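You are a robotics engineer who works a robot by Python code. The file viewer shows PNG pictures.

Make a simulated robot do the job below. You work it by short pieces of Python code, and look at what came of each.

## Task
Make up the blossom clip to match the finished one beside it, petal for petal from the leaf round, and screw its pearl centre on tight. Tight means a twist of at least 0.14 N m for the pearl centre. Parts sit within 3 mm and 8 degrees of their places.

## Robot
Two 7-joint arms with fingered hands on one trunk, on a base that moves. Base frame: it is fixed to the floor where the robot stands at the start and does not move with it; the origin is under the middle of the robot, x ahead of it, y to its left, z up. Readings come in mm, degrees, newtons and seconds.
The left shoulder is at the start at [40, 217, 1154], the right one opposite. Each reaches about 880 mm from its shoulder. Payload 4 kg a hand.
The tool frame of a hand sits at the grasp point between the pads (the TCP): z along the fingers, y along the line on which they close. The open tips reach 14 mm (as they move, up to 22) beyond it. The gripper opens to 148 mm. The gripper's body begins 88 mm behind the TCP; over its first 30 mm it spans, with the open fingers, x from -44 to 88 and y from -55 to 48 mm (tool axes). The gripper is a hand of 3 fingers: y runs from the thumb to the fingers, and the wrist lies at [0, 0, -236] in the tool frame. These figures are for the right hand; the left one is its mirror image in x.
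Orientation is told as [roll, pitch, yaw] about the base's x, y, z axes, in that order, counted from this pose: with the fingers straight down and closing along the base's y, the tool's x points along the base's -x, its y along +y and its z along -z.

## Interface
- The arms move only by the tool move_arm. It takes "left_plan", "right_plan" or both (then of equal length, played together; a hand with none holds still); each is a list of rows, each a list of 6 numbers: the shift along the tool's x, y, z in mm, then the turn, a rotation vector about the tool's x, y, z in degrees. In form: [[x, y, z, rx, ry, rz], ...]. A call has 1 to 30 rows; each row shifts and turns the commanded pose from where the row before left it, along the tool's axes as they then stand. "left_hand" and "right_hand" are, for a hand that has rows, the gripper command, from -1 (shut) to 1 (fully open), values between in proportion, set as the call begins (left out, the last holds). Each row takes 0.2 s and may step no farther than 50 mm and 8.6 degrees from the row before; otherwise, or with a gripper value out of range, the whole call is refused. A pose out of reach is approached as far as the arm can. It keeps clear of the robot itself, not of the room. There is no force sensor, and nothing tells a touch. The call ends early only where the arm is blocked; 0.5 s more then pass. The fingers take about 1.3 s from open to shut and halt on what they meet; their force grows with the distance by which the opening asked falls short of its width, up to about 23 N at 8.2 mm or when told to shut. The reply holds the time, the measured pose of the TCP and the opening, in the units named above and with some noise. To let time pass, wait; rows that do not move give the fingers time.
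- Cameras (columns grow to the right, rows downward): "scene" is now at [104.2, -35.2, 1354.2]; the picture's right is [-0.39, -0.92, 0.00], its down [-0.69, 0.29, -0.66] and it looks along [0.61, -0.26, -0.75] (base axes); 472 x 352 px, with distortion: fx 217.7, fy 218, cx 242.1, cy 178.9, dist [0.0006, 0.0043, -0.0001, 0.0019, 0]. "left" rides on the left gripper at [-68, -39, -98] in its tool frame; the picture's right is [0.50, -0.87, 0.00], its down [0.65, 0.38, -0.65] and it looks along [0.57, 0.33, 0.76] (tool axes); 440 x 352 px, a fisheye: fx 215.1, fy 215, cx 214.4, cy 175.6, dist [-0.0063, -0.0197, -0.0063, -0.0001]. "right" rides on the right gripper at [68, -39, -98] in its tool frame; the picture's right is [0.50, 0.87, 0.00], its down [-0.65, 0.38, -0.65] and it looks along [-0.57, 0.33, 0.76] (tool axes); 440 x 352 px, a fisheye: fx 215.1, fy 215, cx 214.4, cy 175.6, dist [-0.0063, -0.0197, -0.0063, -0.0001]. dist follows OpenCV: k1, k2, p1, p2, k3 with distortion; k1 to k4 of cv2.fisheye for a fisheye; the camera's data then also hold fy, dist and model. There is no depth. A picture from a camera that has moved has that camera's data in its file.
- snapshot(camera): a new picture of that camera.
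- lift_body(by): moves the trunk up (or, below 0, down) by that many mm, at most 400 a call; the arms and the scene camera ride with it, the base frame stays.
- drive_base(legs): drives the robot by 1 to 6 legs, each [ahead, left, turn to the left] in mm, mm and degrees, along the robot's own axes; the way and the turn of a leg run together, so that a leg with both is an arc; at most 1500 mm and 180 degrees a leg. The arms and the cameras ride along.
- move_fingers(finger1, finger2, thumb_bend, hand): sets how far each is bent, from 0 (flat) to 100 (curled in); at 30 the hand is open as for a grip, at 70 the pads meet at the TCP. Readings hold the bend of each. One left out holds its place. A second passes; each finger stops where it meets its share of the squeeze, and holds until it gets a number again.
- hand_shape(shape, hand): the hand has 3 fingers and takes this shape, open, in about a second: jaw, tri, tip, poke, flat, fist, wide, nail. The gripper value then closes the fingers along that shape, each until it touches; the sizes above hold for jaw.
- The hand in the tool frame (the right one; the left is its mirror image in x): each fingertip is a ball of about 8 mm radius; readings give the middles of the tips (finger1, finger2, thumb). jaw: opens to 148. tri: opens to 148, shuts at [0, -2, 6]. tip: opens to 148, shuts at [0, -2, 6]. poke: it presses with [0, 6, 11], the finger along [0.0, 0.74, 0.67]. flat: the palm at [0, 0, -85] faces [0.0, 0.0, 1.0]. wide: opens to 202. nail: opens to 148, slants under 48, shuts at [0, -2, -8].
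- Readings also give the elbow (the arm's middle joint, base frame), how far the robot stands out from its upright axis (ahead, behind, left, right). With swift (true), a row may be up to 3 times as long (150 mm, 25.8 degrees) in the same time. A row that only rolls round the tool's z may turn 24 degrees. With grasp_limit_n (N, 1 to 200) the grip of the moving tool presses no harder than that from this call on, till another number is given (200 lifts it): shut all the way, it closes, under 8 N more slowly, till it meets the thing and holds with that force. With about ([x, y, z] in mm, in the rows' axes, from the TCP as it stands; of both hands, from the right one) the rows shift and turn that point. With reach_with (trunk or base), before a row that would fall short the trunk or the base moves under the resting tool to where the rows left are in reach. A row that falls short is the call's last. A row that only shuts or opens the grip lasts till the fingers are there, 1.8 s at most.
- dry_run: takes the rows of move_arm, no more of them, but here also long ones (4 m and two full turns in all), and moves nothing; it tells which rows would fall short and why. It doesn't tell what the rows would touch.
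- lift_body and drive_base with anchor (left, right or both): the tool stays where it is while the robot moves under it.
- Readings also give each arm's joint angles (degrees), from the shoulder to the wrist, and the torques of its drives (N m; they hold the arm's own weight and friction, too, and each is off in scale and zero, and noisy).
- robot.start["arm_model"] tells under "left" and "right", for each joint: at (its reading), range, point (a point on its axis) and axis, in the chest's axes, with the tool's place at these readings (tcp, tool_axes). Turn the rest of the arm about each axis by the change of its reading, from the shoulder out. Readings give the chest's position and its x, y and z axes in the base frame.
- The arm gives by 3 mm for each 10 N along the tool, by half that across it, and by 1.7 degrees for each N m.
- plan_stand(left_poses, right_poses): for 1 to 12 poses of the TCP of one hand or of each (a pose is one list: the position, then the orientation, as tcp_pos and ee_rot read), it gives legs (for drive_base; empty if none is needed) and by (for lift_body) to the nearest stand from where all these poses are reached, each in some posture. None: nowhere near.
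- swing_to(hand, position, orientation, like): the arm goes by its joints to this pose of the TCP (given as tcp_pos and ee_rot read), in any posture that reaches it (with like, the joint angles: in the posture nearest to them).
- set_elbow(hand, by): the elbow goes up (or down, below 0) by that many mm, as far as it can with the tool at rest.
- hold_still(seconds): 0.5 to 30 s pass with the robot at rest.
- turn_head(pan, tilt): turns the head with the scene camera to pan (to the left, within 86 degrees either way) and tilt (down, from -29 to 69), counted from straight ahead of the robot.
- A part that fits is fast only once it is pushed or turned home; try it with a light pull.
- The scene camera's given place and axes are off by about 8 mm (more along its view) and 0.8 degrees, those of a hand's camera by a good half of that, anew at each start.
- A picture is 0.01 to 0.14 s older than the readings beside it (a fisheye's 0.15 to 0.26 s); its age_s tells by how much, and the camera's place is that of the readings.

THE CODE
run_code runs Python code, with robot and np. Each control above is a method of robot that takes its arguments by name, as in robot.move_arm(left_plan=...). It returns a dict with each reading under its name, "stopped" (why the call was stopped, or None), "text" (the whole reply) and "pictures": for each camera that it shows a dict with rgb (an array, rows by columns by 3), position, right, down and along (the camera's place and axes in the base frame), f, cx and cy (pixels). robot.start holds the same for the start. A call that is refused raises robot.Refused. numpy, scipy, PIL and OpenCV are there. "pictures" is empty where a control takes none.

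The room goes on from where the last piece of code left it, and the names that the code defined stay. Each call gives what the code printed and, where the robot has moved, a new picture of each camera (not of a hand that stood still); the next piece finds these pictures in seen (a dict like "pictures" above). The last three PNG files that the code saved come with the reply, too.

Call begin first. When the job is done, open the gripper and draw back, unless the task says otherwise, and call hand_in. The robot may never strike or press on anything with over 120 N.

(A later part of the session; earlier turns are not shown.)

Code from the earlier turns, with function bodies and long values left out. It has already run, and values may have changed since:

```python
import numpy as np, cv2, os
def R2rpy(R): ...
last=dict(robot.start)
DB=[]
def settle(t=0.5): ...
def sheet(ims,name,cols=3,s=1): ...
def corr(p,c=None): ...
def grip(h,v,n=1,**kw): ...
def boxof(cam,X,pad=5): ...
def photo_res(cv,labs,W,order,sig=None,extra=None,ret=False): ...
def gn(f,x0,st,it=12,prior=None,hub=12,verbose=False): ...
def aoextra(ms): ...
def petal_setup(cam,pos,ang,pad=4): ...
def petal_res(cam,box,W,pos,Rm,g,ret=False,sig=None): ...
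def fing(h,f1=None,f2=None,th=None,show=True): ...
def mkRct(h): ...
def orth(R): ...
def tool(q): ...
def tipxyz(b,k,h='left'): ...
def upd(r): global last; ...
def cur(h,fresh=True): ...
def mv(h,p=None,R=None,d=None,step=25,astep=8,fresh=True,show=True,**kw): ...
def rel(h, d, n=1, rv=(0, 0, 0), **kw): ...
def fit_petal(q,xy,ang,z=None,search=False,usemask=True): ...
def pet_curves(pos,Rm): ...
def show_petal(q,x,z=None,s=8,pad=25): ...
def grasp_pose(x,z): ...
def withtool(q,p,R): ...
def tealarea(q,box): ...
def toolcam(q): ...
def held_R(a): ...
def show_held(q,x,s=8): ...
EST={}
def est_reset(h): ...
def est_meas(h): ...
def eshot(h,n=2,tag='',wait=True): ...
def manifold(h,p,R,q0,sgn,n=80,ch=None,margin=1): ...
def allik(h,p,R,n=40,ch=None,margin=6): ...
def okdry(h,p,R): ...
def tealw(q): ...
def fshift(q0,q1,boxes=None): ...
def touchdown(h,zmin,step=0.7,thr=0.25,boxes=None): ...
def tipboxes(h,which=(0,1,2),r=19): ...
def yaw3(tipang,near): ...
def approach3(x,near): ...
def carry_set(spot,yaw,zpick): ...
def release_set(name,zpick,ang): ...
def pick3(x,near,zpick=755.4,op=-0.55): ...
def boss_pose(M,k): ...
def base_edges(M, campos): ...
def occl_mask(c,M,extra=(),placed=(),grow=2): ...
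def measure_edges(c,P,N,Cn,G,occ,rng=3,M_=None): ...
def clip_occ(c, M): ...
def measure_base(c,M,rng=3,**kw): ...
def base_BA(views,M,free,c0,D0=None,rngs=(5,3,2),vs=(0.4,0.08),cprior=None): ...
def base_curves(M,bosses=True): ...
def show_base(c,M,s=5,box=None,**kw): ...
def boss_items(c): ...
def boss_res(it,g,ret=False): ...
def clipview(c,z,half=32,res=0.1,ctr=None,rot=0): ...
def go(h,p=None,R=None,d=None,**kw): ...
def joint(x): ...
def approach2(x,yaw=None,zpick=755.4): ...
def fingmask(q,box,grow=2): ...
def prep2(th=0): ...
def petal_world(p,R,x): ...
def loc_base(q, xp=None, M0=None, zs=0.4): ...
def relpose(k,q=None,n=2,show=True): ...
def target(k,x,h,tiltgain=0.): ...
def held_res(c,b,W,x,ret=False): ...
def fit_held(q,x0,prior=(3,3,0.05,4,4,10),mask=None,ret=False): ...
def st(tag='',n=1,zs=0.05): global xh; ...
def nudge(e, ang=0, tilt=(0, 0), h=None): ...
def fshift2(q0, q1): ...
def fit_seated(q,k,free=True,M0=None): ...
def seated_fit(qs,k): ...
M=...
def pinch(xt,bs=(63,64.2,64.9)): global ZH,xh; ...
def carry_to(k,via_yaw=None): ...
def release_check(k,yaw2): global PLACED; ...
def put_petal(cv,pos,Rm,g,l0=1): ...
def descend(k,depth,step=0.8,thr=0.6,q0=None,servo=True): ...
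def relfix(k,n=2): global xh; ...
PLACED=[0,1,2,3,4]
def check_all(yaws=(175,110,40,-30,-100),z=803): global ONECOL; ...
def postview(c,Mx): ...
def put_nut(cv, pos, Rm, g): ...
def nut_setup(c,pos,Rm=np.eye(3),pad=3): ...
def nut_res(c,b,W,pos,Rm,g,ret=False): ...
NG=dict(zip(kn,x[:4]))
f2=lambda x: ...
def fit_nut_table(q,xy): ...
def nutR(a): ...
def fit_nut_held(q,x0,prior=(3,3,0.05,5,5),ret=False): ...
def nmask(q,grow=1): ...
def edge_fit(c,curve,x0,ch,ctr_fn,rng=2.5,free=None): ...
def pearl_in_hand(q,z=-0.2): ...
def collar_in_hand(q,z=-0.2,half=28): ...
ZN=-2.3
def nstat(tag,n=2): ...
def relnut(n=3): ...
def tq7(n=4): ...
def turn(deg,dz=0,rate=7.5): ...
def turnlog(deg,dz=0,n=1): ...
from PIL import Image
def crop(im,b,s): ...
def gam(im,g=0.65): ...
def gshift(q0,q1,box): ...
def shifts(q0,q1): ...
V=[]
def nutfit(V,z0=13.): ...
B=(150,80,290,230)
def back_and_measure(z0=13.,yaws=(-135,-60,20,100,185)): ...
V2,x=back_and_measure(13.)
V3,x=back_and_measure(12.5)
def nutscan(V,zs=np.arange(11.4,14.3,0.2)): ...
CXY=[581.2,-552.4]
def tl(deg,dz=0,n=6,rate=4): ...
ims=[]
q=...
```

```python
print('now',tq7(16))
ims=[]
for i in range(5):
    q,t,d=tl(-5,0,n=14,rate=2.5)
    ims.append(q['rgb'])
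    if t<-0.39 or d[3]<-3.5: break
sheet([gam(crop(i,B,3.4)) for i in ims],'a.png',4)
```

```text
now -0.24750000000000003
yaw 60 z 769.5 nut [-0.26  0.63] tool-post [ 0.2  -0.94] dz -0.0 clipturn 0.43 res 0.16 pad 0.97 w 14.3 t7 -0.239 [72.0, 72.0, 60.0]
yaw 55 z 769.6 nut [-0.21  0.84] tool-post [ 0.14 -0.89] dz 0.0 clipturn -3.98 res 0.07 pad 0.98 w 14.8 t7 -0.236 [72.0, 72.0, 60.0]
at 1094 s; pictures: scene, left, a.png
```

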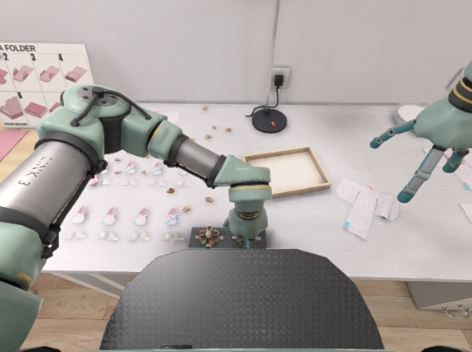

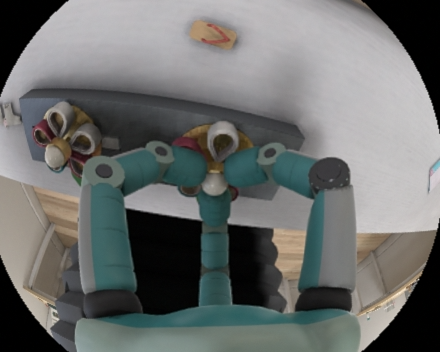

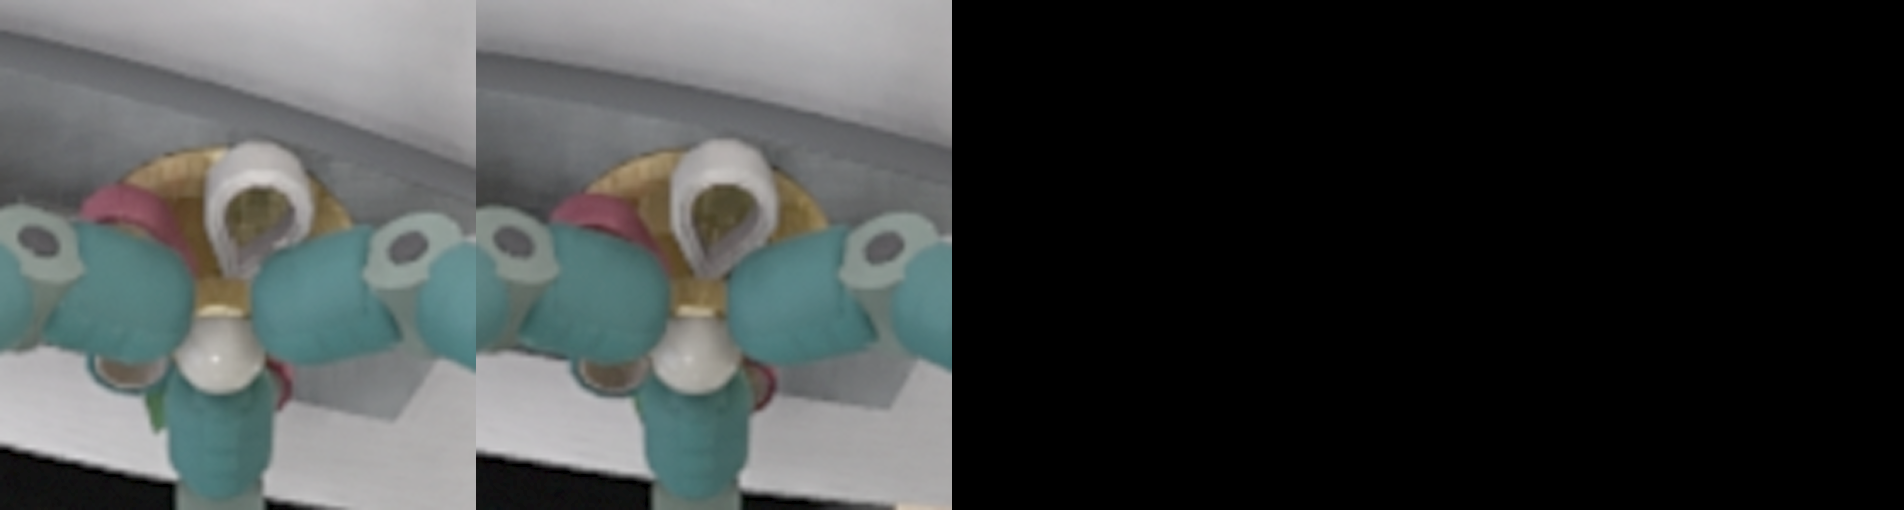

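```python
ids=[i for i in range(len(DB)) if DB[i] is not None][-9:]
qs=[DB[i] for i in ids]
print([round(R2rpy(tool(q)[1])[2]) for q in qs])
sheet([gam(crop(q['rgb'],(195,150,235,202),11),0.8) for q in qs[1:]],'a.png',4)
c=corr(q); c['position']=c['position']+d[:3]
Image.fromarray(show_base(c,dict(M,th=M['th']-1),4,(10,70,330,240),placed=PLACED)).save('b.png')
```

```text
[-175, 165, 145, 125, 105, 85, 65, 60, 55]
at 1094 s; pictures: a.png, b.png
```

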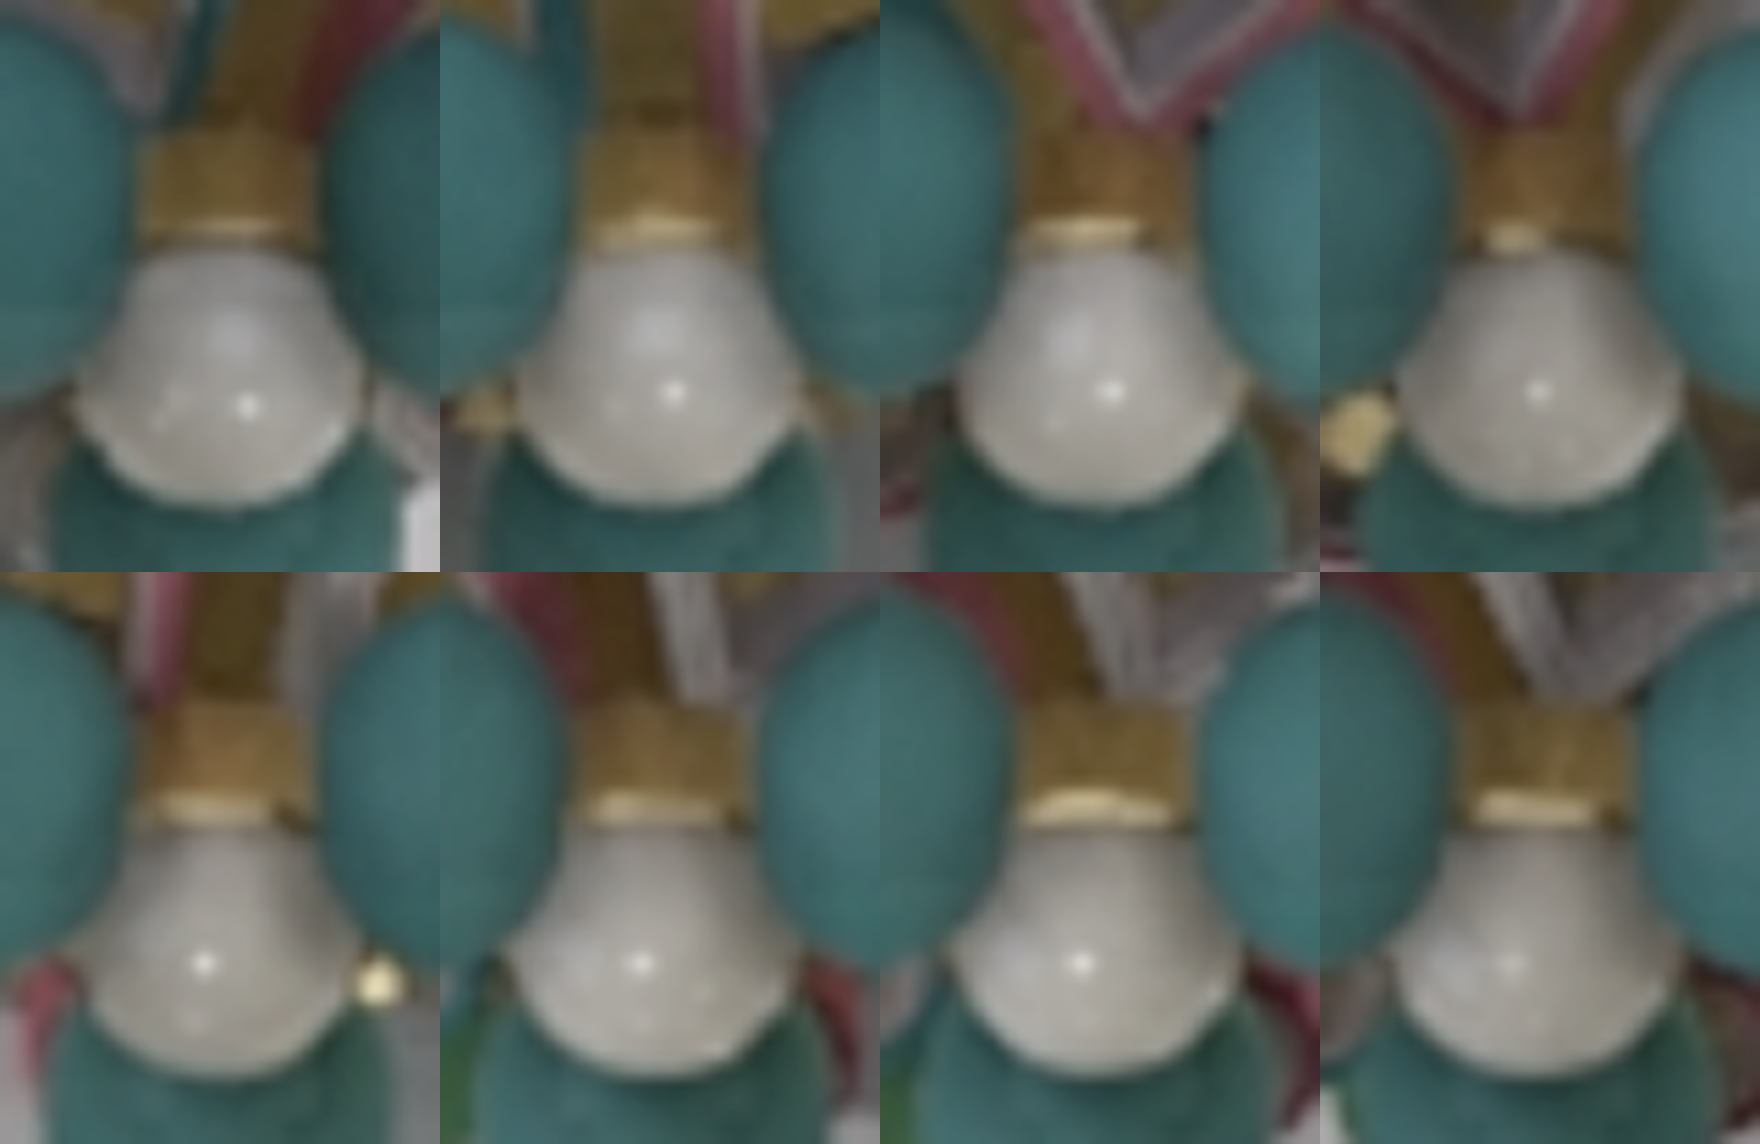

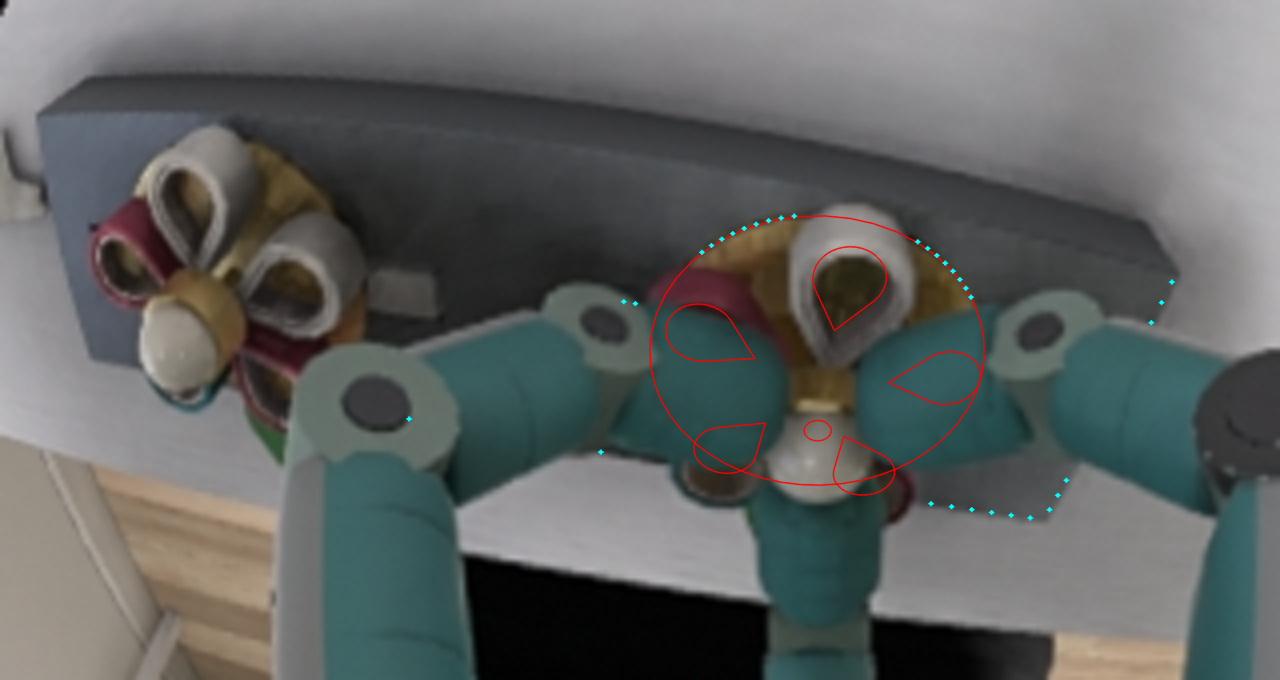

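```python
ims=[]
for i in range(4):
    q,t,d=tl(-10,0,n=12,rate=3.4)
    ims.append(q['rgb'])
    if t<-0.39: break
sheet([gam(crop(i,B,3.4)) for i in ims],'a.png',4)
```

```text
yaw 45 z 769.6 nut [-0.25  0.87] tool-post [ 0.13 -0.94] dz -0.3 clipturn -0.13 res 0.08 pad 1.00 w 14.7 t7 -0.226 [72.0, 72.0, 60.0]
yaw 35 z 769.6 nut [-0.2   1.02] tool-post [ 0.04 -0.97] dz 0.0 clipturn -6.84 res 0.09 pad 1.31 w 14.8 t7 -0.242 [72.0, 72.0, 60.0]
yaw 25 z 769.6 nut [-0.22  1.08] tool-post [-0.16 -1.05] dz 0.0 clipturn -1.61 res 0.10 pad 0.83 w 14.7 t7 -0.251 [72.0, 72.0, 60.0]
yaw 15 z 769.4 nut [0.23 1.3 ] tool-post [-0.22 -1.14] dz -0.1 clipturn -0.59 res 0.14 pad 0.76 w 14.9 t7 -0.273 [72.0, 72.0, 60.0]
at 1124 s; pictures: scene, left, a.png
```

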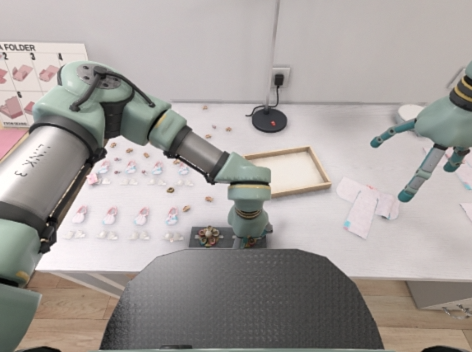

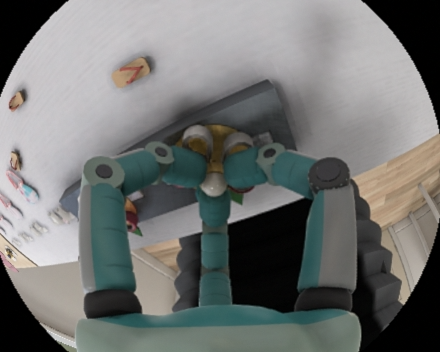

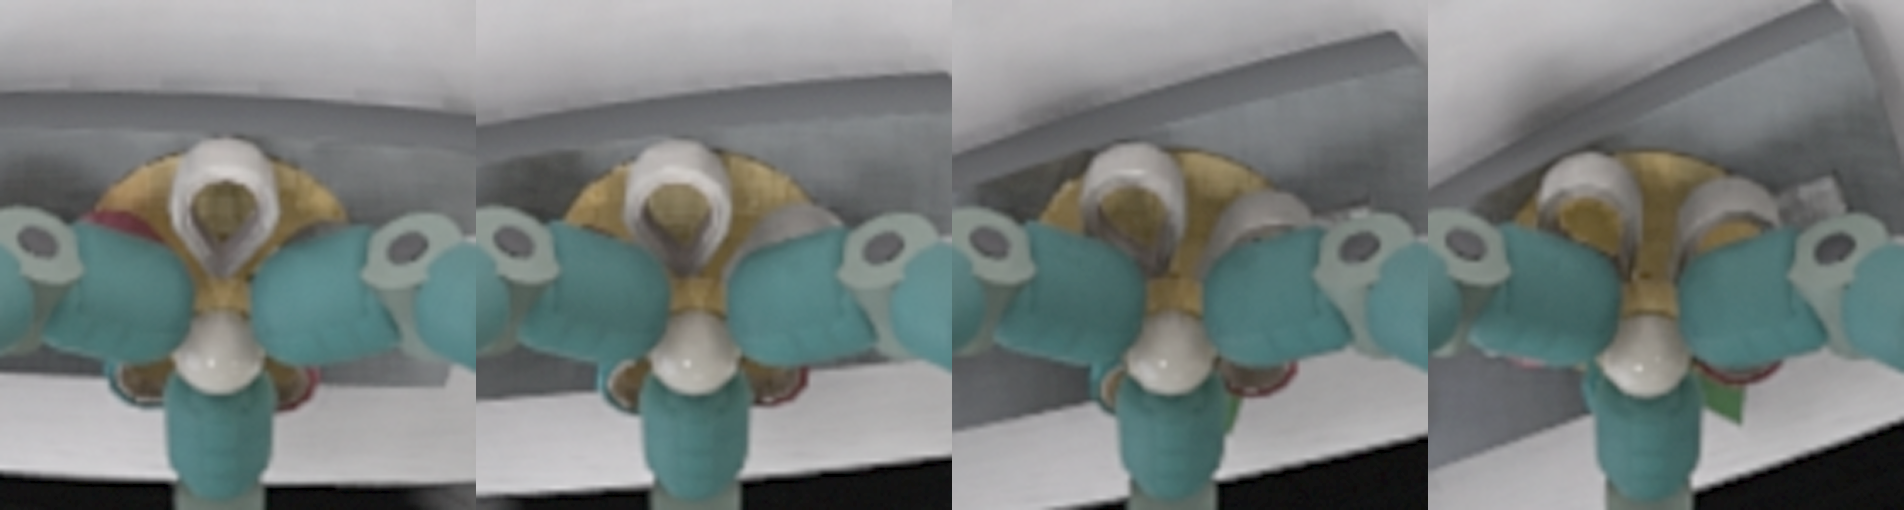

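```python
ims=[]
for i in range(6):
    q,t,d=tl(-10,0,n=12,rate=3.4)
    ims.append(q['rgb'])
    if t<-0.39: break
sheet([gam(crop(i,B,3.4)) for i in ims],'a.png',4)
```

```text
yaw 5 z 769.5 nut [0.08 1.27] tool-post [-0.99 -0.79] dz -1.2 clipturn -0.95 res 0.17 pad 0.51 w 15.0 t7 -0.219 [72.0, 72.0, 60.0]
yaw -5 z 769.5 nut [0.19 1.22] tool-post [-0.93 -0.48] dz -1.3 clipturn -1.12 res 0.20 pad 0.88 w 15.3 t7 -0.251 [72.0, 72.0, 60.0]
yaw -15 z 769.6 nut [0.05 1.12] tool-post [-0.55 -0.5 ] dz -0.2 clipturn -1.05 res 0.22 pad 1.18 w 14.9 t7 -0.279 [72.0, 72.0, 60.0]
yaw -25 z 769.6 nut [0.05 0.89] tool-post [-0.6  -0.36] dz -0.1 clipturn -0.85 res 0.18 pad 0.96 w 14.8 t7 -0.225 [72.0, 72.0, 60.0]
yaw -35 z 769.6 nut [0.08 0.89] tool-post [-0.67 -0.2 ] dz -0.0 clipturn -0.47 res 0.28 pad 1.15 w 14.8 t7 -0.203 [72.0, 72.0, 60.0]
yaw -45 z 769.5 nut [0.17 0.84] tool-post [-0.64 -0.19] dz -0.1 clipturn -1.28 res 0.24 pad 0.76 w 14.8 t7 -0.246 [72.0, 72.0, 60.0]
at 1168 s; pictures: scene, left, a.png
```

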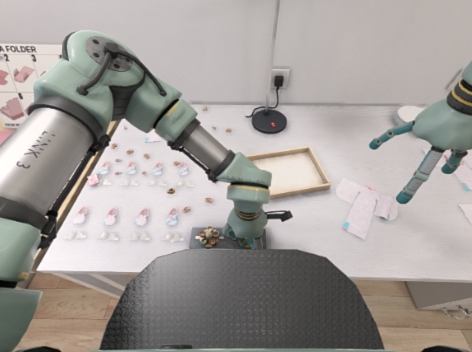

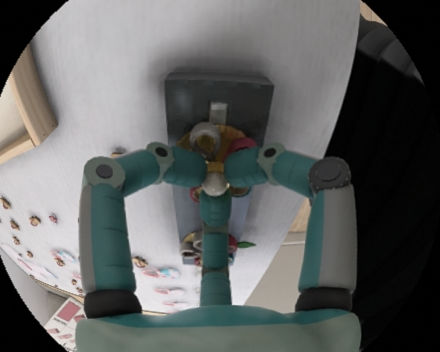

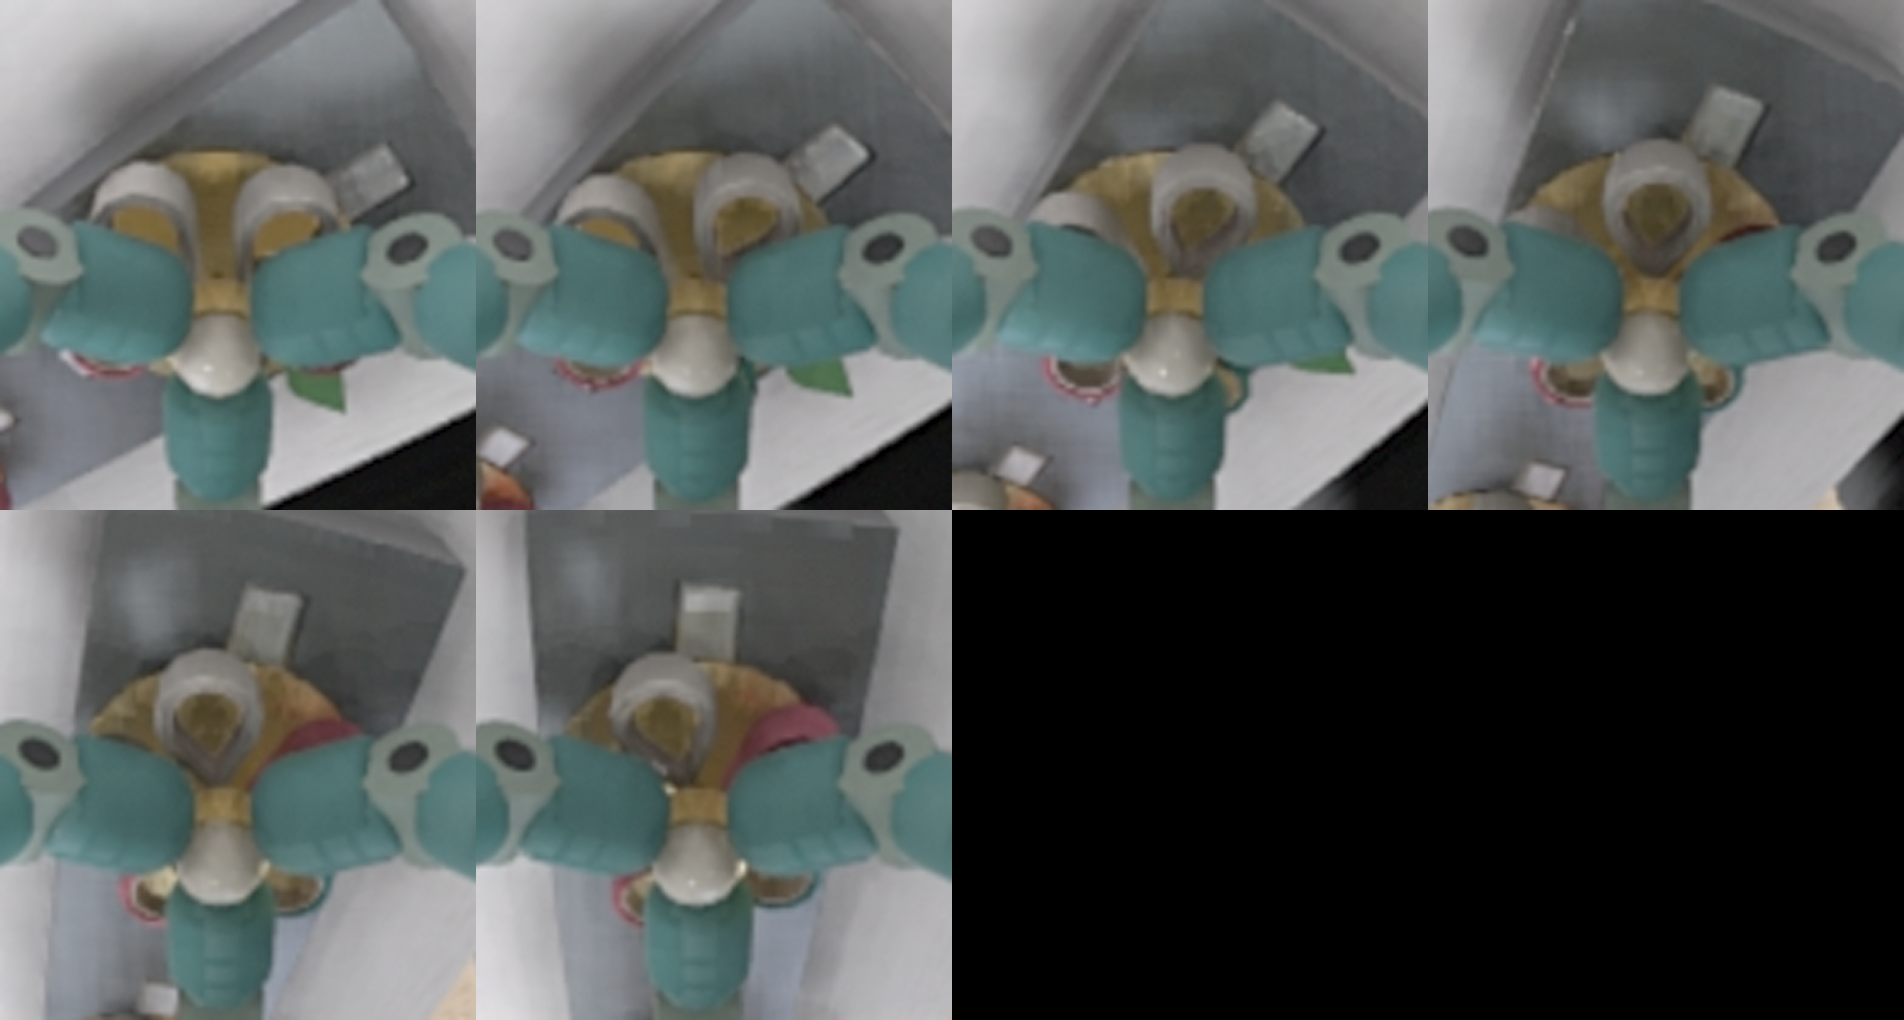

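```python
qa=eshot('left',2)
grip('left',-1,grasp_limit_n=17); settle(0.5)
qb=eshot('left',2); print(last['left_gripper_width'],last['left_bend'],last['left_fingertips'],tq7(8))
ims=[qa['rgb'],qb['rgb']]
for i in range(4):
    q,t,d=tl(-7,0,n=12,rate=3.5)
    ims.append(q['rgb'])
    if t<-0.39 or d[3]<-4: break
sheet([gam(crop(i,B,3.4)) for i in ims],'a.png',4)
```

```text
14.7 [72.0, 72.0, 60.0] [[-13.2, 7.7, -9.2], [12.3, 7.2, -7.7], [-0.1, -13.7, -8.7]] -0.2375
yaw -52 z 769.5 nut [-0.2   1.02] tool-post [-0.84  0.22] dz -0.2 clipturn -0.56 res 0.25 pad 1.04 w 14.1 t7 -0.278 [72.0, 73.0, 60.0]
yaw -59 z 769.5 nut [-0.12  1.05] tool-post [-0.96  0.18] dz -0.1 clipturn -0.38 res 0.18 pad 1.08 w 14.3 t7 -0.287 [72.0, 72.0, 60.0]
yaw -66 z 769.5 nut [-0.19  1.08] tool-post [-0.8   0.57] dz -0.7 clipturn -0.24 res 0.20 pad 0.37 w 14.4 t7 -0.271 [72.0, 73.0, 60.0]
yaw -73 z 769.4 nut [-0.13  1.07] tool-post [-0.67  0.72] dz -1.0 clipturn -0.35 res 0.14 pad 1.23 w 14.4 t7 -0.248 [72.0, 73.0, 60.0]
at 1205 s; pictures: scene, left, a.png
```

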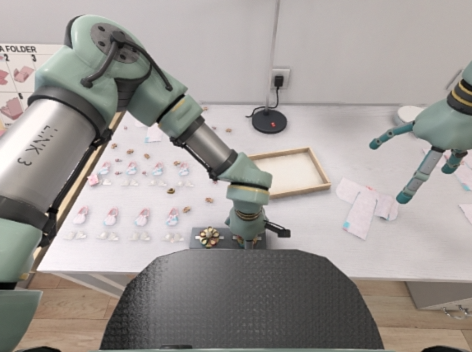

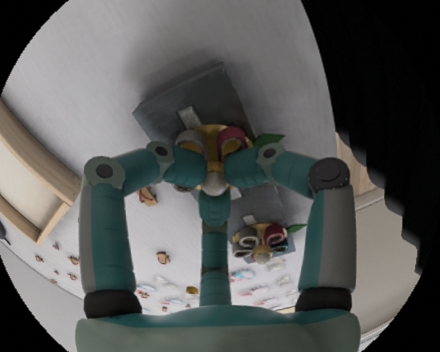

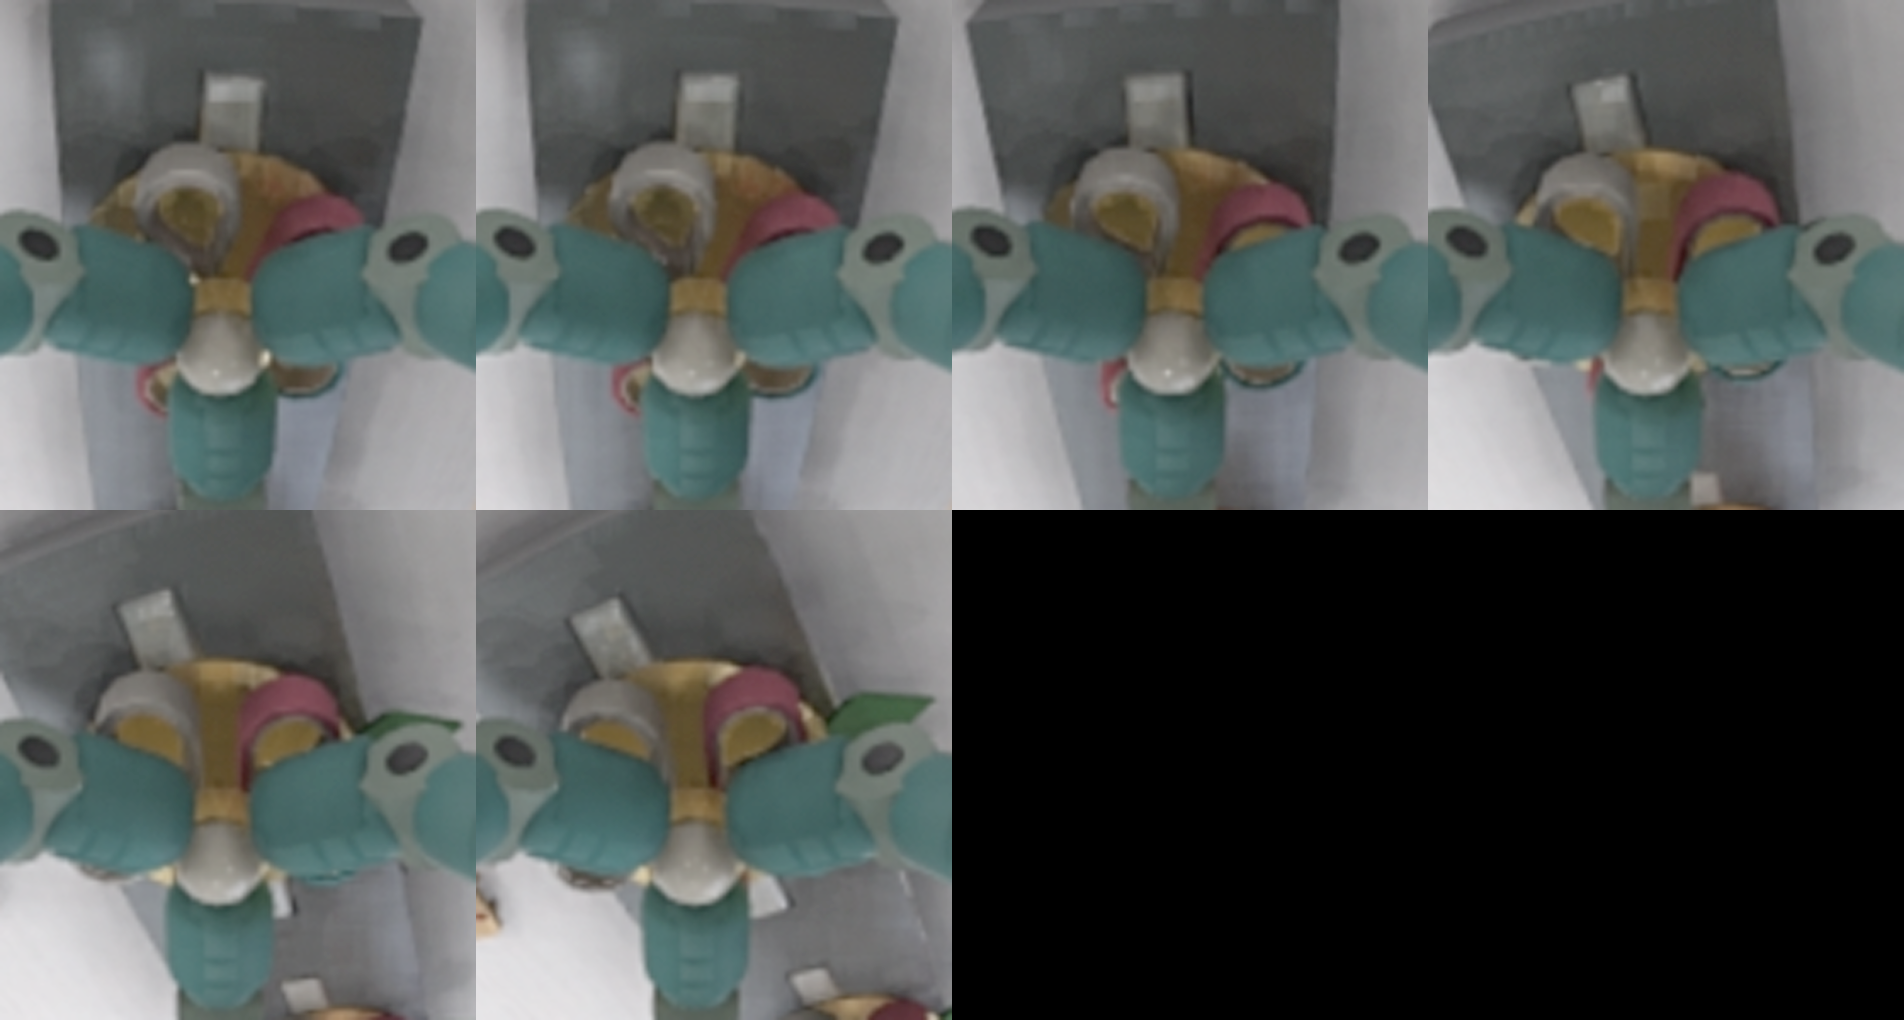

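```python
def t7series(n):
    v=[last['left_joint torques'][6]]
    for i in range(n-1): settle(0.5); v.append(last['left_joint torques'][6])
    return np.array(v)
grip('left',-1,grasp_limit_n=200); settle(0.5)
qb=eshot('left',2); print(last['left_gripper_width'],last['left_bend'],last['left_fingertips'],tq7(8))
ims=[qb['rgb']]; S=[]
for i in range(6):
    turn(-6,0,3); v=t7series(10); S.append(v); q=eshot('left',2,wait=False); ims.append(q['rgb']); d=loc_base(q)[0]
    print(round(R2rpy(EST['left'][1])[2]),v,'mean %.3f'%v.mean(),d,last['left_gripper_width'],pearl_in_hand(q,ZN)[0])
    if v.mean()<-0.40 or d[3]<-4: break
print(np.mean(S,0))
sheet([gam(crop(i,B,3.4)) for i in ims],'a.png',4)
```

```text
14.2 [72.0, 73.0, 60.0] [[-13.0, 7.2, -9.2], [10.7, 7.2, -9.2], [-0.1, -13.7, -8.7]] -0.2475
-79 [-0.33 -0.25 -0.31 -0.28 -0.28 -0.21 -0.26 -0.2  -0.34 -0.21] mean -0.267 [-1.    0.57 -1.18 -0.8 ] 14.1 [-0.15  1.14]
-85 [-0.39 -0.23 -0.38 -0.26 -0.31 -0.28 -0.27 -0.26 -0.31 -0.21] mean -0.290 [-0.79  0.27 -0.92 -0.8 ] 14.1 [-0.08  1.04]
-91 [-0.29 -0.28 -0.25 -0.23 -0.25 -0.25 -0.27 -0.27 -0.25 -0.23] mean -0.257 [-0.9   0.41 -1.02 -0.74] 14.0 [-0.11  1.01]
-97 [-0.27 -0.24 -0.31 -0.32 -0.32 -0.3  -0.34 -0.32 -0.4  -0.28] mean -0.310 [-0.87  0.3  -0.62 -0.35] 13.7 [-0.09  0.92]
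-103 [-0.5  -0.5  -0.47 -0.43 -0.45 -0.37 -0.43 -0.43 -0.35 -0.43] mean -0.436 [-0.94  0.33 -0.9  -0.47] 13.6 [0.01 1.17]
[-0.36 -0.3  -0.34 -0.3  -0.32 -0.28 -0.31 -0.3  -0.33 -0.27]
at 1242 s; pictures: scene, left, a.png
```

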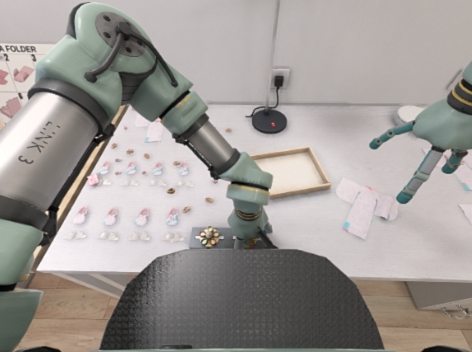

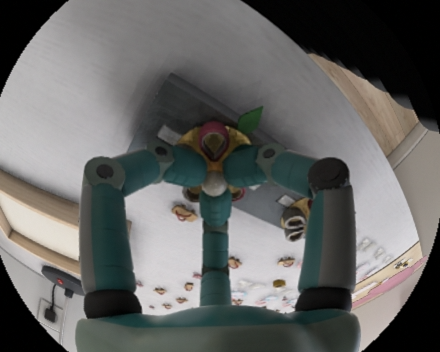

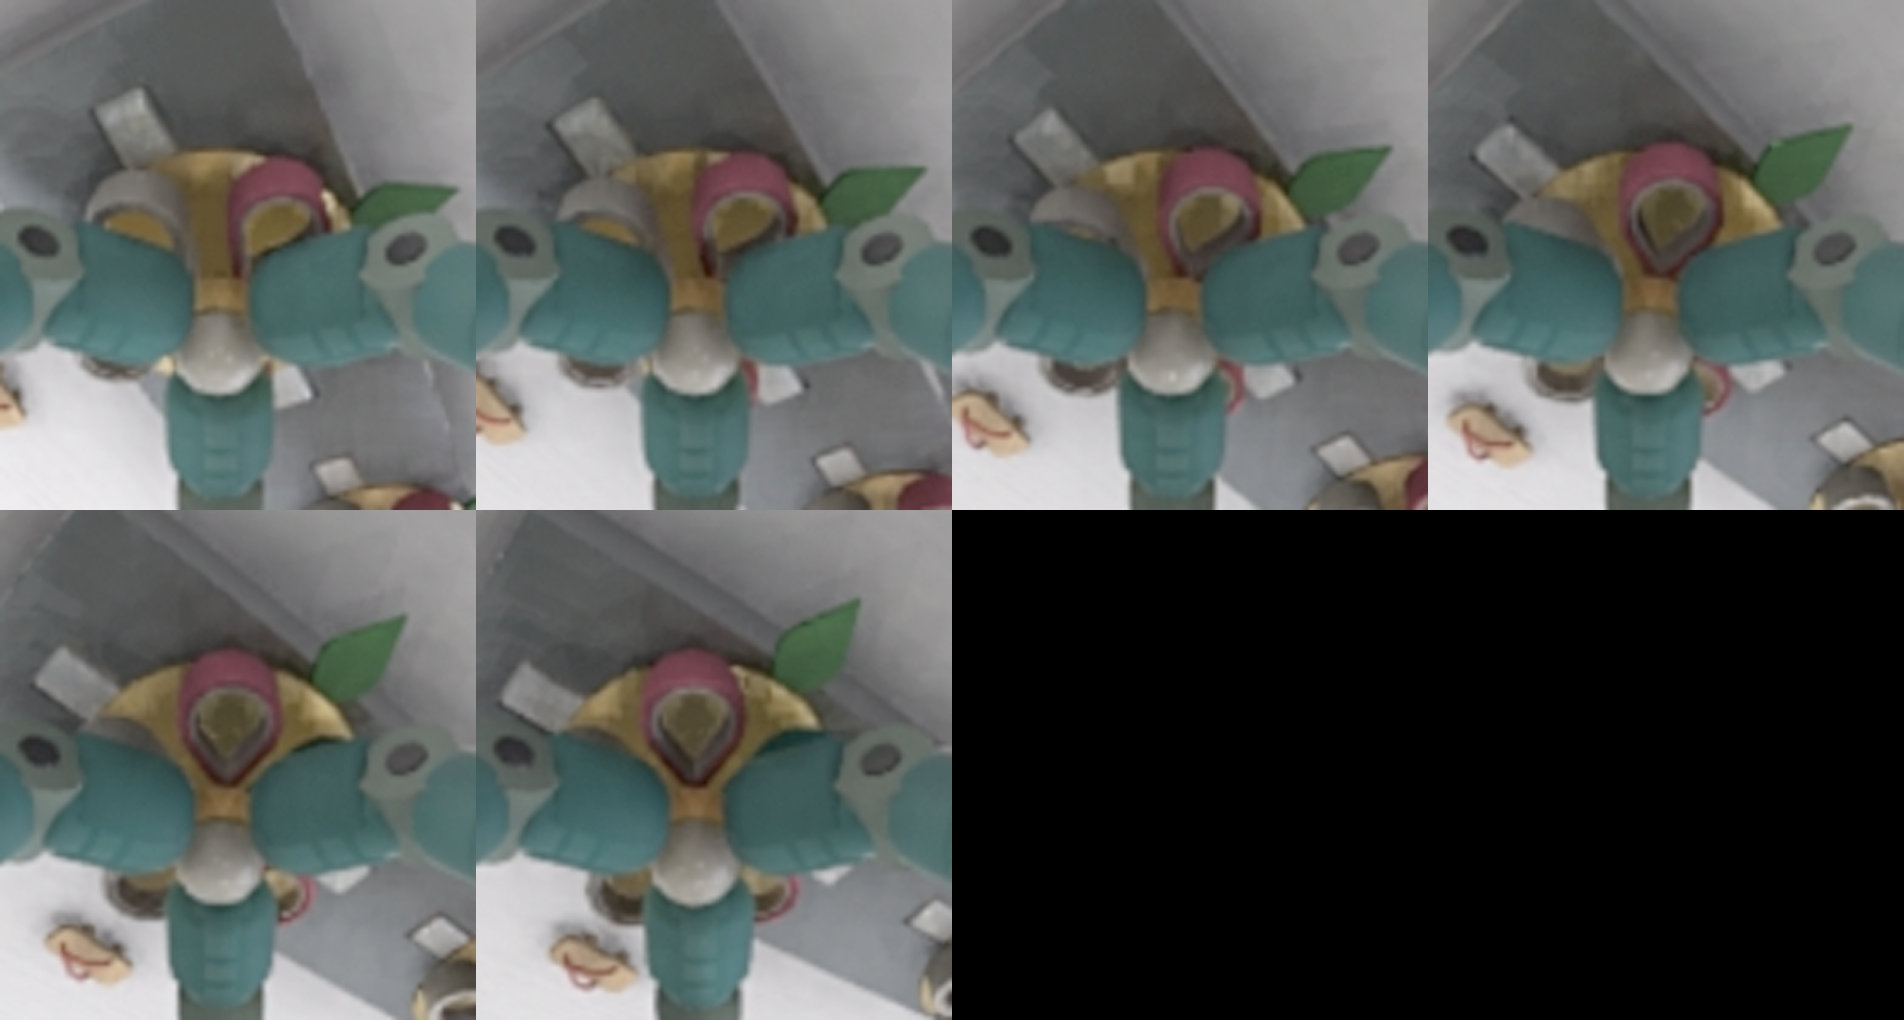

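```python
v=t7series(12); print(v,v.mean())
grip('left',-0.62); settle(0.5)
v=t7series(16); print('free',v,v.mean())
V4,x=back_and_measure(12.0,yaws=(-103,-135,-60,20,100,185))
print(nutscan(V4,np.arange(10.6,13.2,0.2)))
sheet([gam(crop(q['rgb'],B,3.4)) for q in V4],'a.png',3)
```

```text
[-0.43 -0.32 -0.34 -0.38 -0.46 -0.45 -0.4  -0.38 -0.44 -0.36 -0.45 -0.42] -0.4025
free [-0.12 -0.23 -0.14 -0.18 -0.07 -0.19 -0.16 -0.15 -0.09 -0.25 -0.22 -0.14 -0.14 -0.22 -0.24 -0.24] -0.17375000000000002
d [-0.23 -0.4  -0.26 -1.06] [21 16 12 16] res 0.13 pad 0.52
d [-0.9  -0.37 -0.05 -1.14] [24 11 12 10] res 0.13 pad 0.48
d [-0.14 -0.6  -0.1  -0.69] [21 24 12 28] res 0.18 pad 0.29
d [-1.35 -0.29  0.12 -1.11] [18 16 12 16] res 0.12 pad 0.35
d [-0.77  0.2  -0.14 -0.91] [20 16  0 18] res 0.14 pad 0.36
d [-0.76  0.14 -0.09 -1.31] [20 16 12 17] res 0.15 pad 0.49
nut [ 0.07 -0.   11.63] 7.472720023289009 [0.02 0.03 0.04] turn -1.0377680157971763
(np.float64(11.80323525695994), array([40.6, 39.6, 38.8, 38.2, 37.7, 37.4, 37.1, 37.3, 37.6, 38.3, 39.3, 40.2, 41.3]))
at 1276 s; pictures: scene, left, a.png
```

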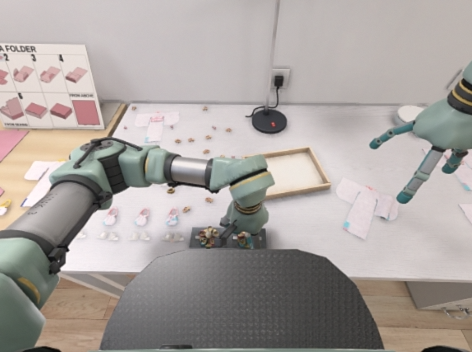

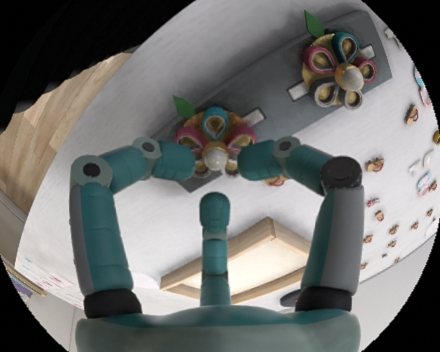

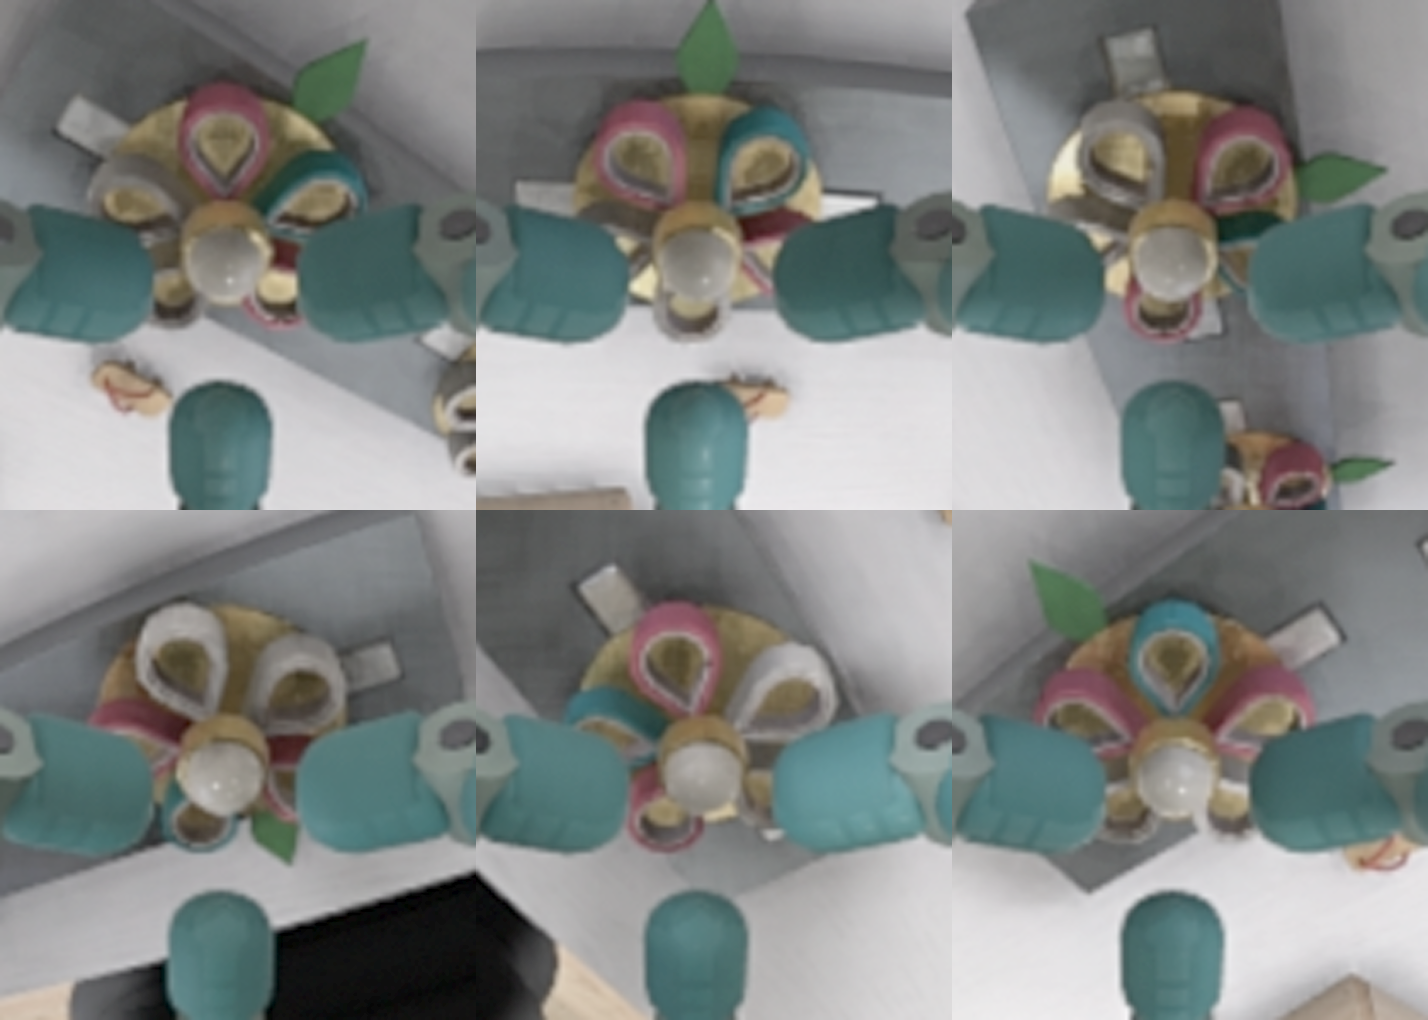

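```python
CXY=[581.3,-552.8]
go('left',CXY+[780],[0,0,153],show=False)
go('left',CXY+[770.2],[0,0,153],show=False,step=3,check=False)
turn(-3)
q=eshot('left',2); T0=tq7(16); print(loc_base(q)[0], 'free t7',T0)
grip('left',-1,grasp_limit_n=8); settle(0.5)
grip('left',-1,grasp_limit_n=200); settle(0.5)
q=eshot('left',2); print(last['left_gripper_width'],last['left_bend'],loc_base(q)[0],pearl_in_hand(q,ZN)[0],tq7(8))
ims=[q['rgb']]
for i in range(10):
    turn(-1.5,0,1.5); v=t7series(10); q=eshot('left',2,wait=False); ims.append(q['rgb']); d=loc_base(q)[0]
    print('%.1f'%R2rpy(EST['left'][1])[2],'twist %.3f'%(-0.174-v.mean()),d,last['left_gripper_width'],pearl_in_hand(q,ZN)[0])
    if v.mean()<-0.37 or d[3]<-4: break
sheet([gam(crop(i,B,3.4)) for i in ims],'a.png',4)
```

```text
[-1.27  0.17  0.14 -1.11] free t7 -0.18125
15.0 [72.0, 73.0, 59.0] [-1.45  0.2  -0.14 -0.68] [ 0.39 -1.24] -0.19
148.5 twist 0.057 [-1.19 -0.47 -0.02 -1.13] 14.3 [-0.11 -1.81]
147.1 twist 0.015 [-1.24 -0.41 -0.   -0.92] 14.0 [-0.06 -1.97]
145.6 twist 0.027 [-1.91 -0.69  0.03 -0.07] 13.9 [ 0.19 -2.41]
144.2 twist 0.045 [-1.71 -0.66  0.01 -0.24] 13.9 [ 0.01 -2.33]
142.5 twist 0.028 [-1.77 -0.78  0.03 -0.34] 13.9 [ 0.05 -2.22]
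141.0 twist 0.016 [-2.08 -0.63  0.05 -0.1 ] 13.4 [ 0.12 -2.11]
139.6 twist 0.044 [-2.16 -0.9  -0.01 -0.17] 13.0 [-0.1  -2.15]
138.0 twist -0.007 [-2.35 -0.79 -0.01 -0.19] 13.1 [ 0.12 -2.4 ]
136.6 twist 0.042 [-2.22 -0.75  0.    0.13] 13.1 [ 0.07 -2.19]
135.2 twist 0.043 [-2.14 -0.83 -0.02 -0.12] 13.1 [ 0.03 -2.16]
at 1353 s; pictures: scene, left, a.png
```

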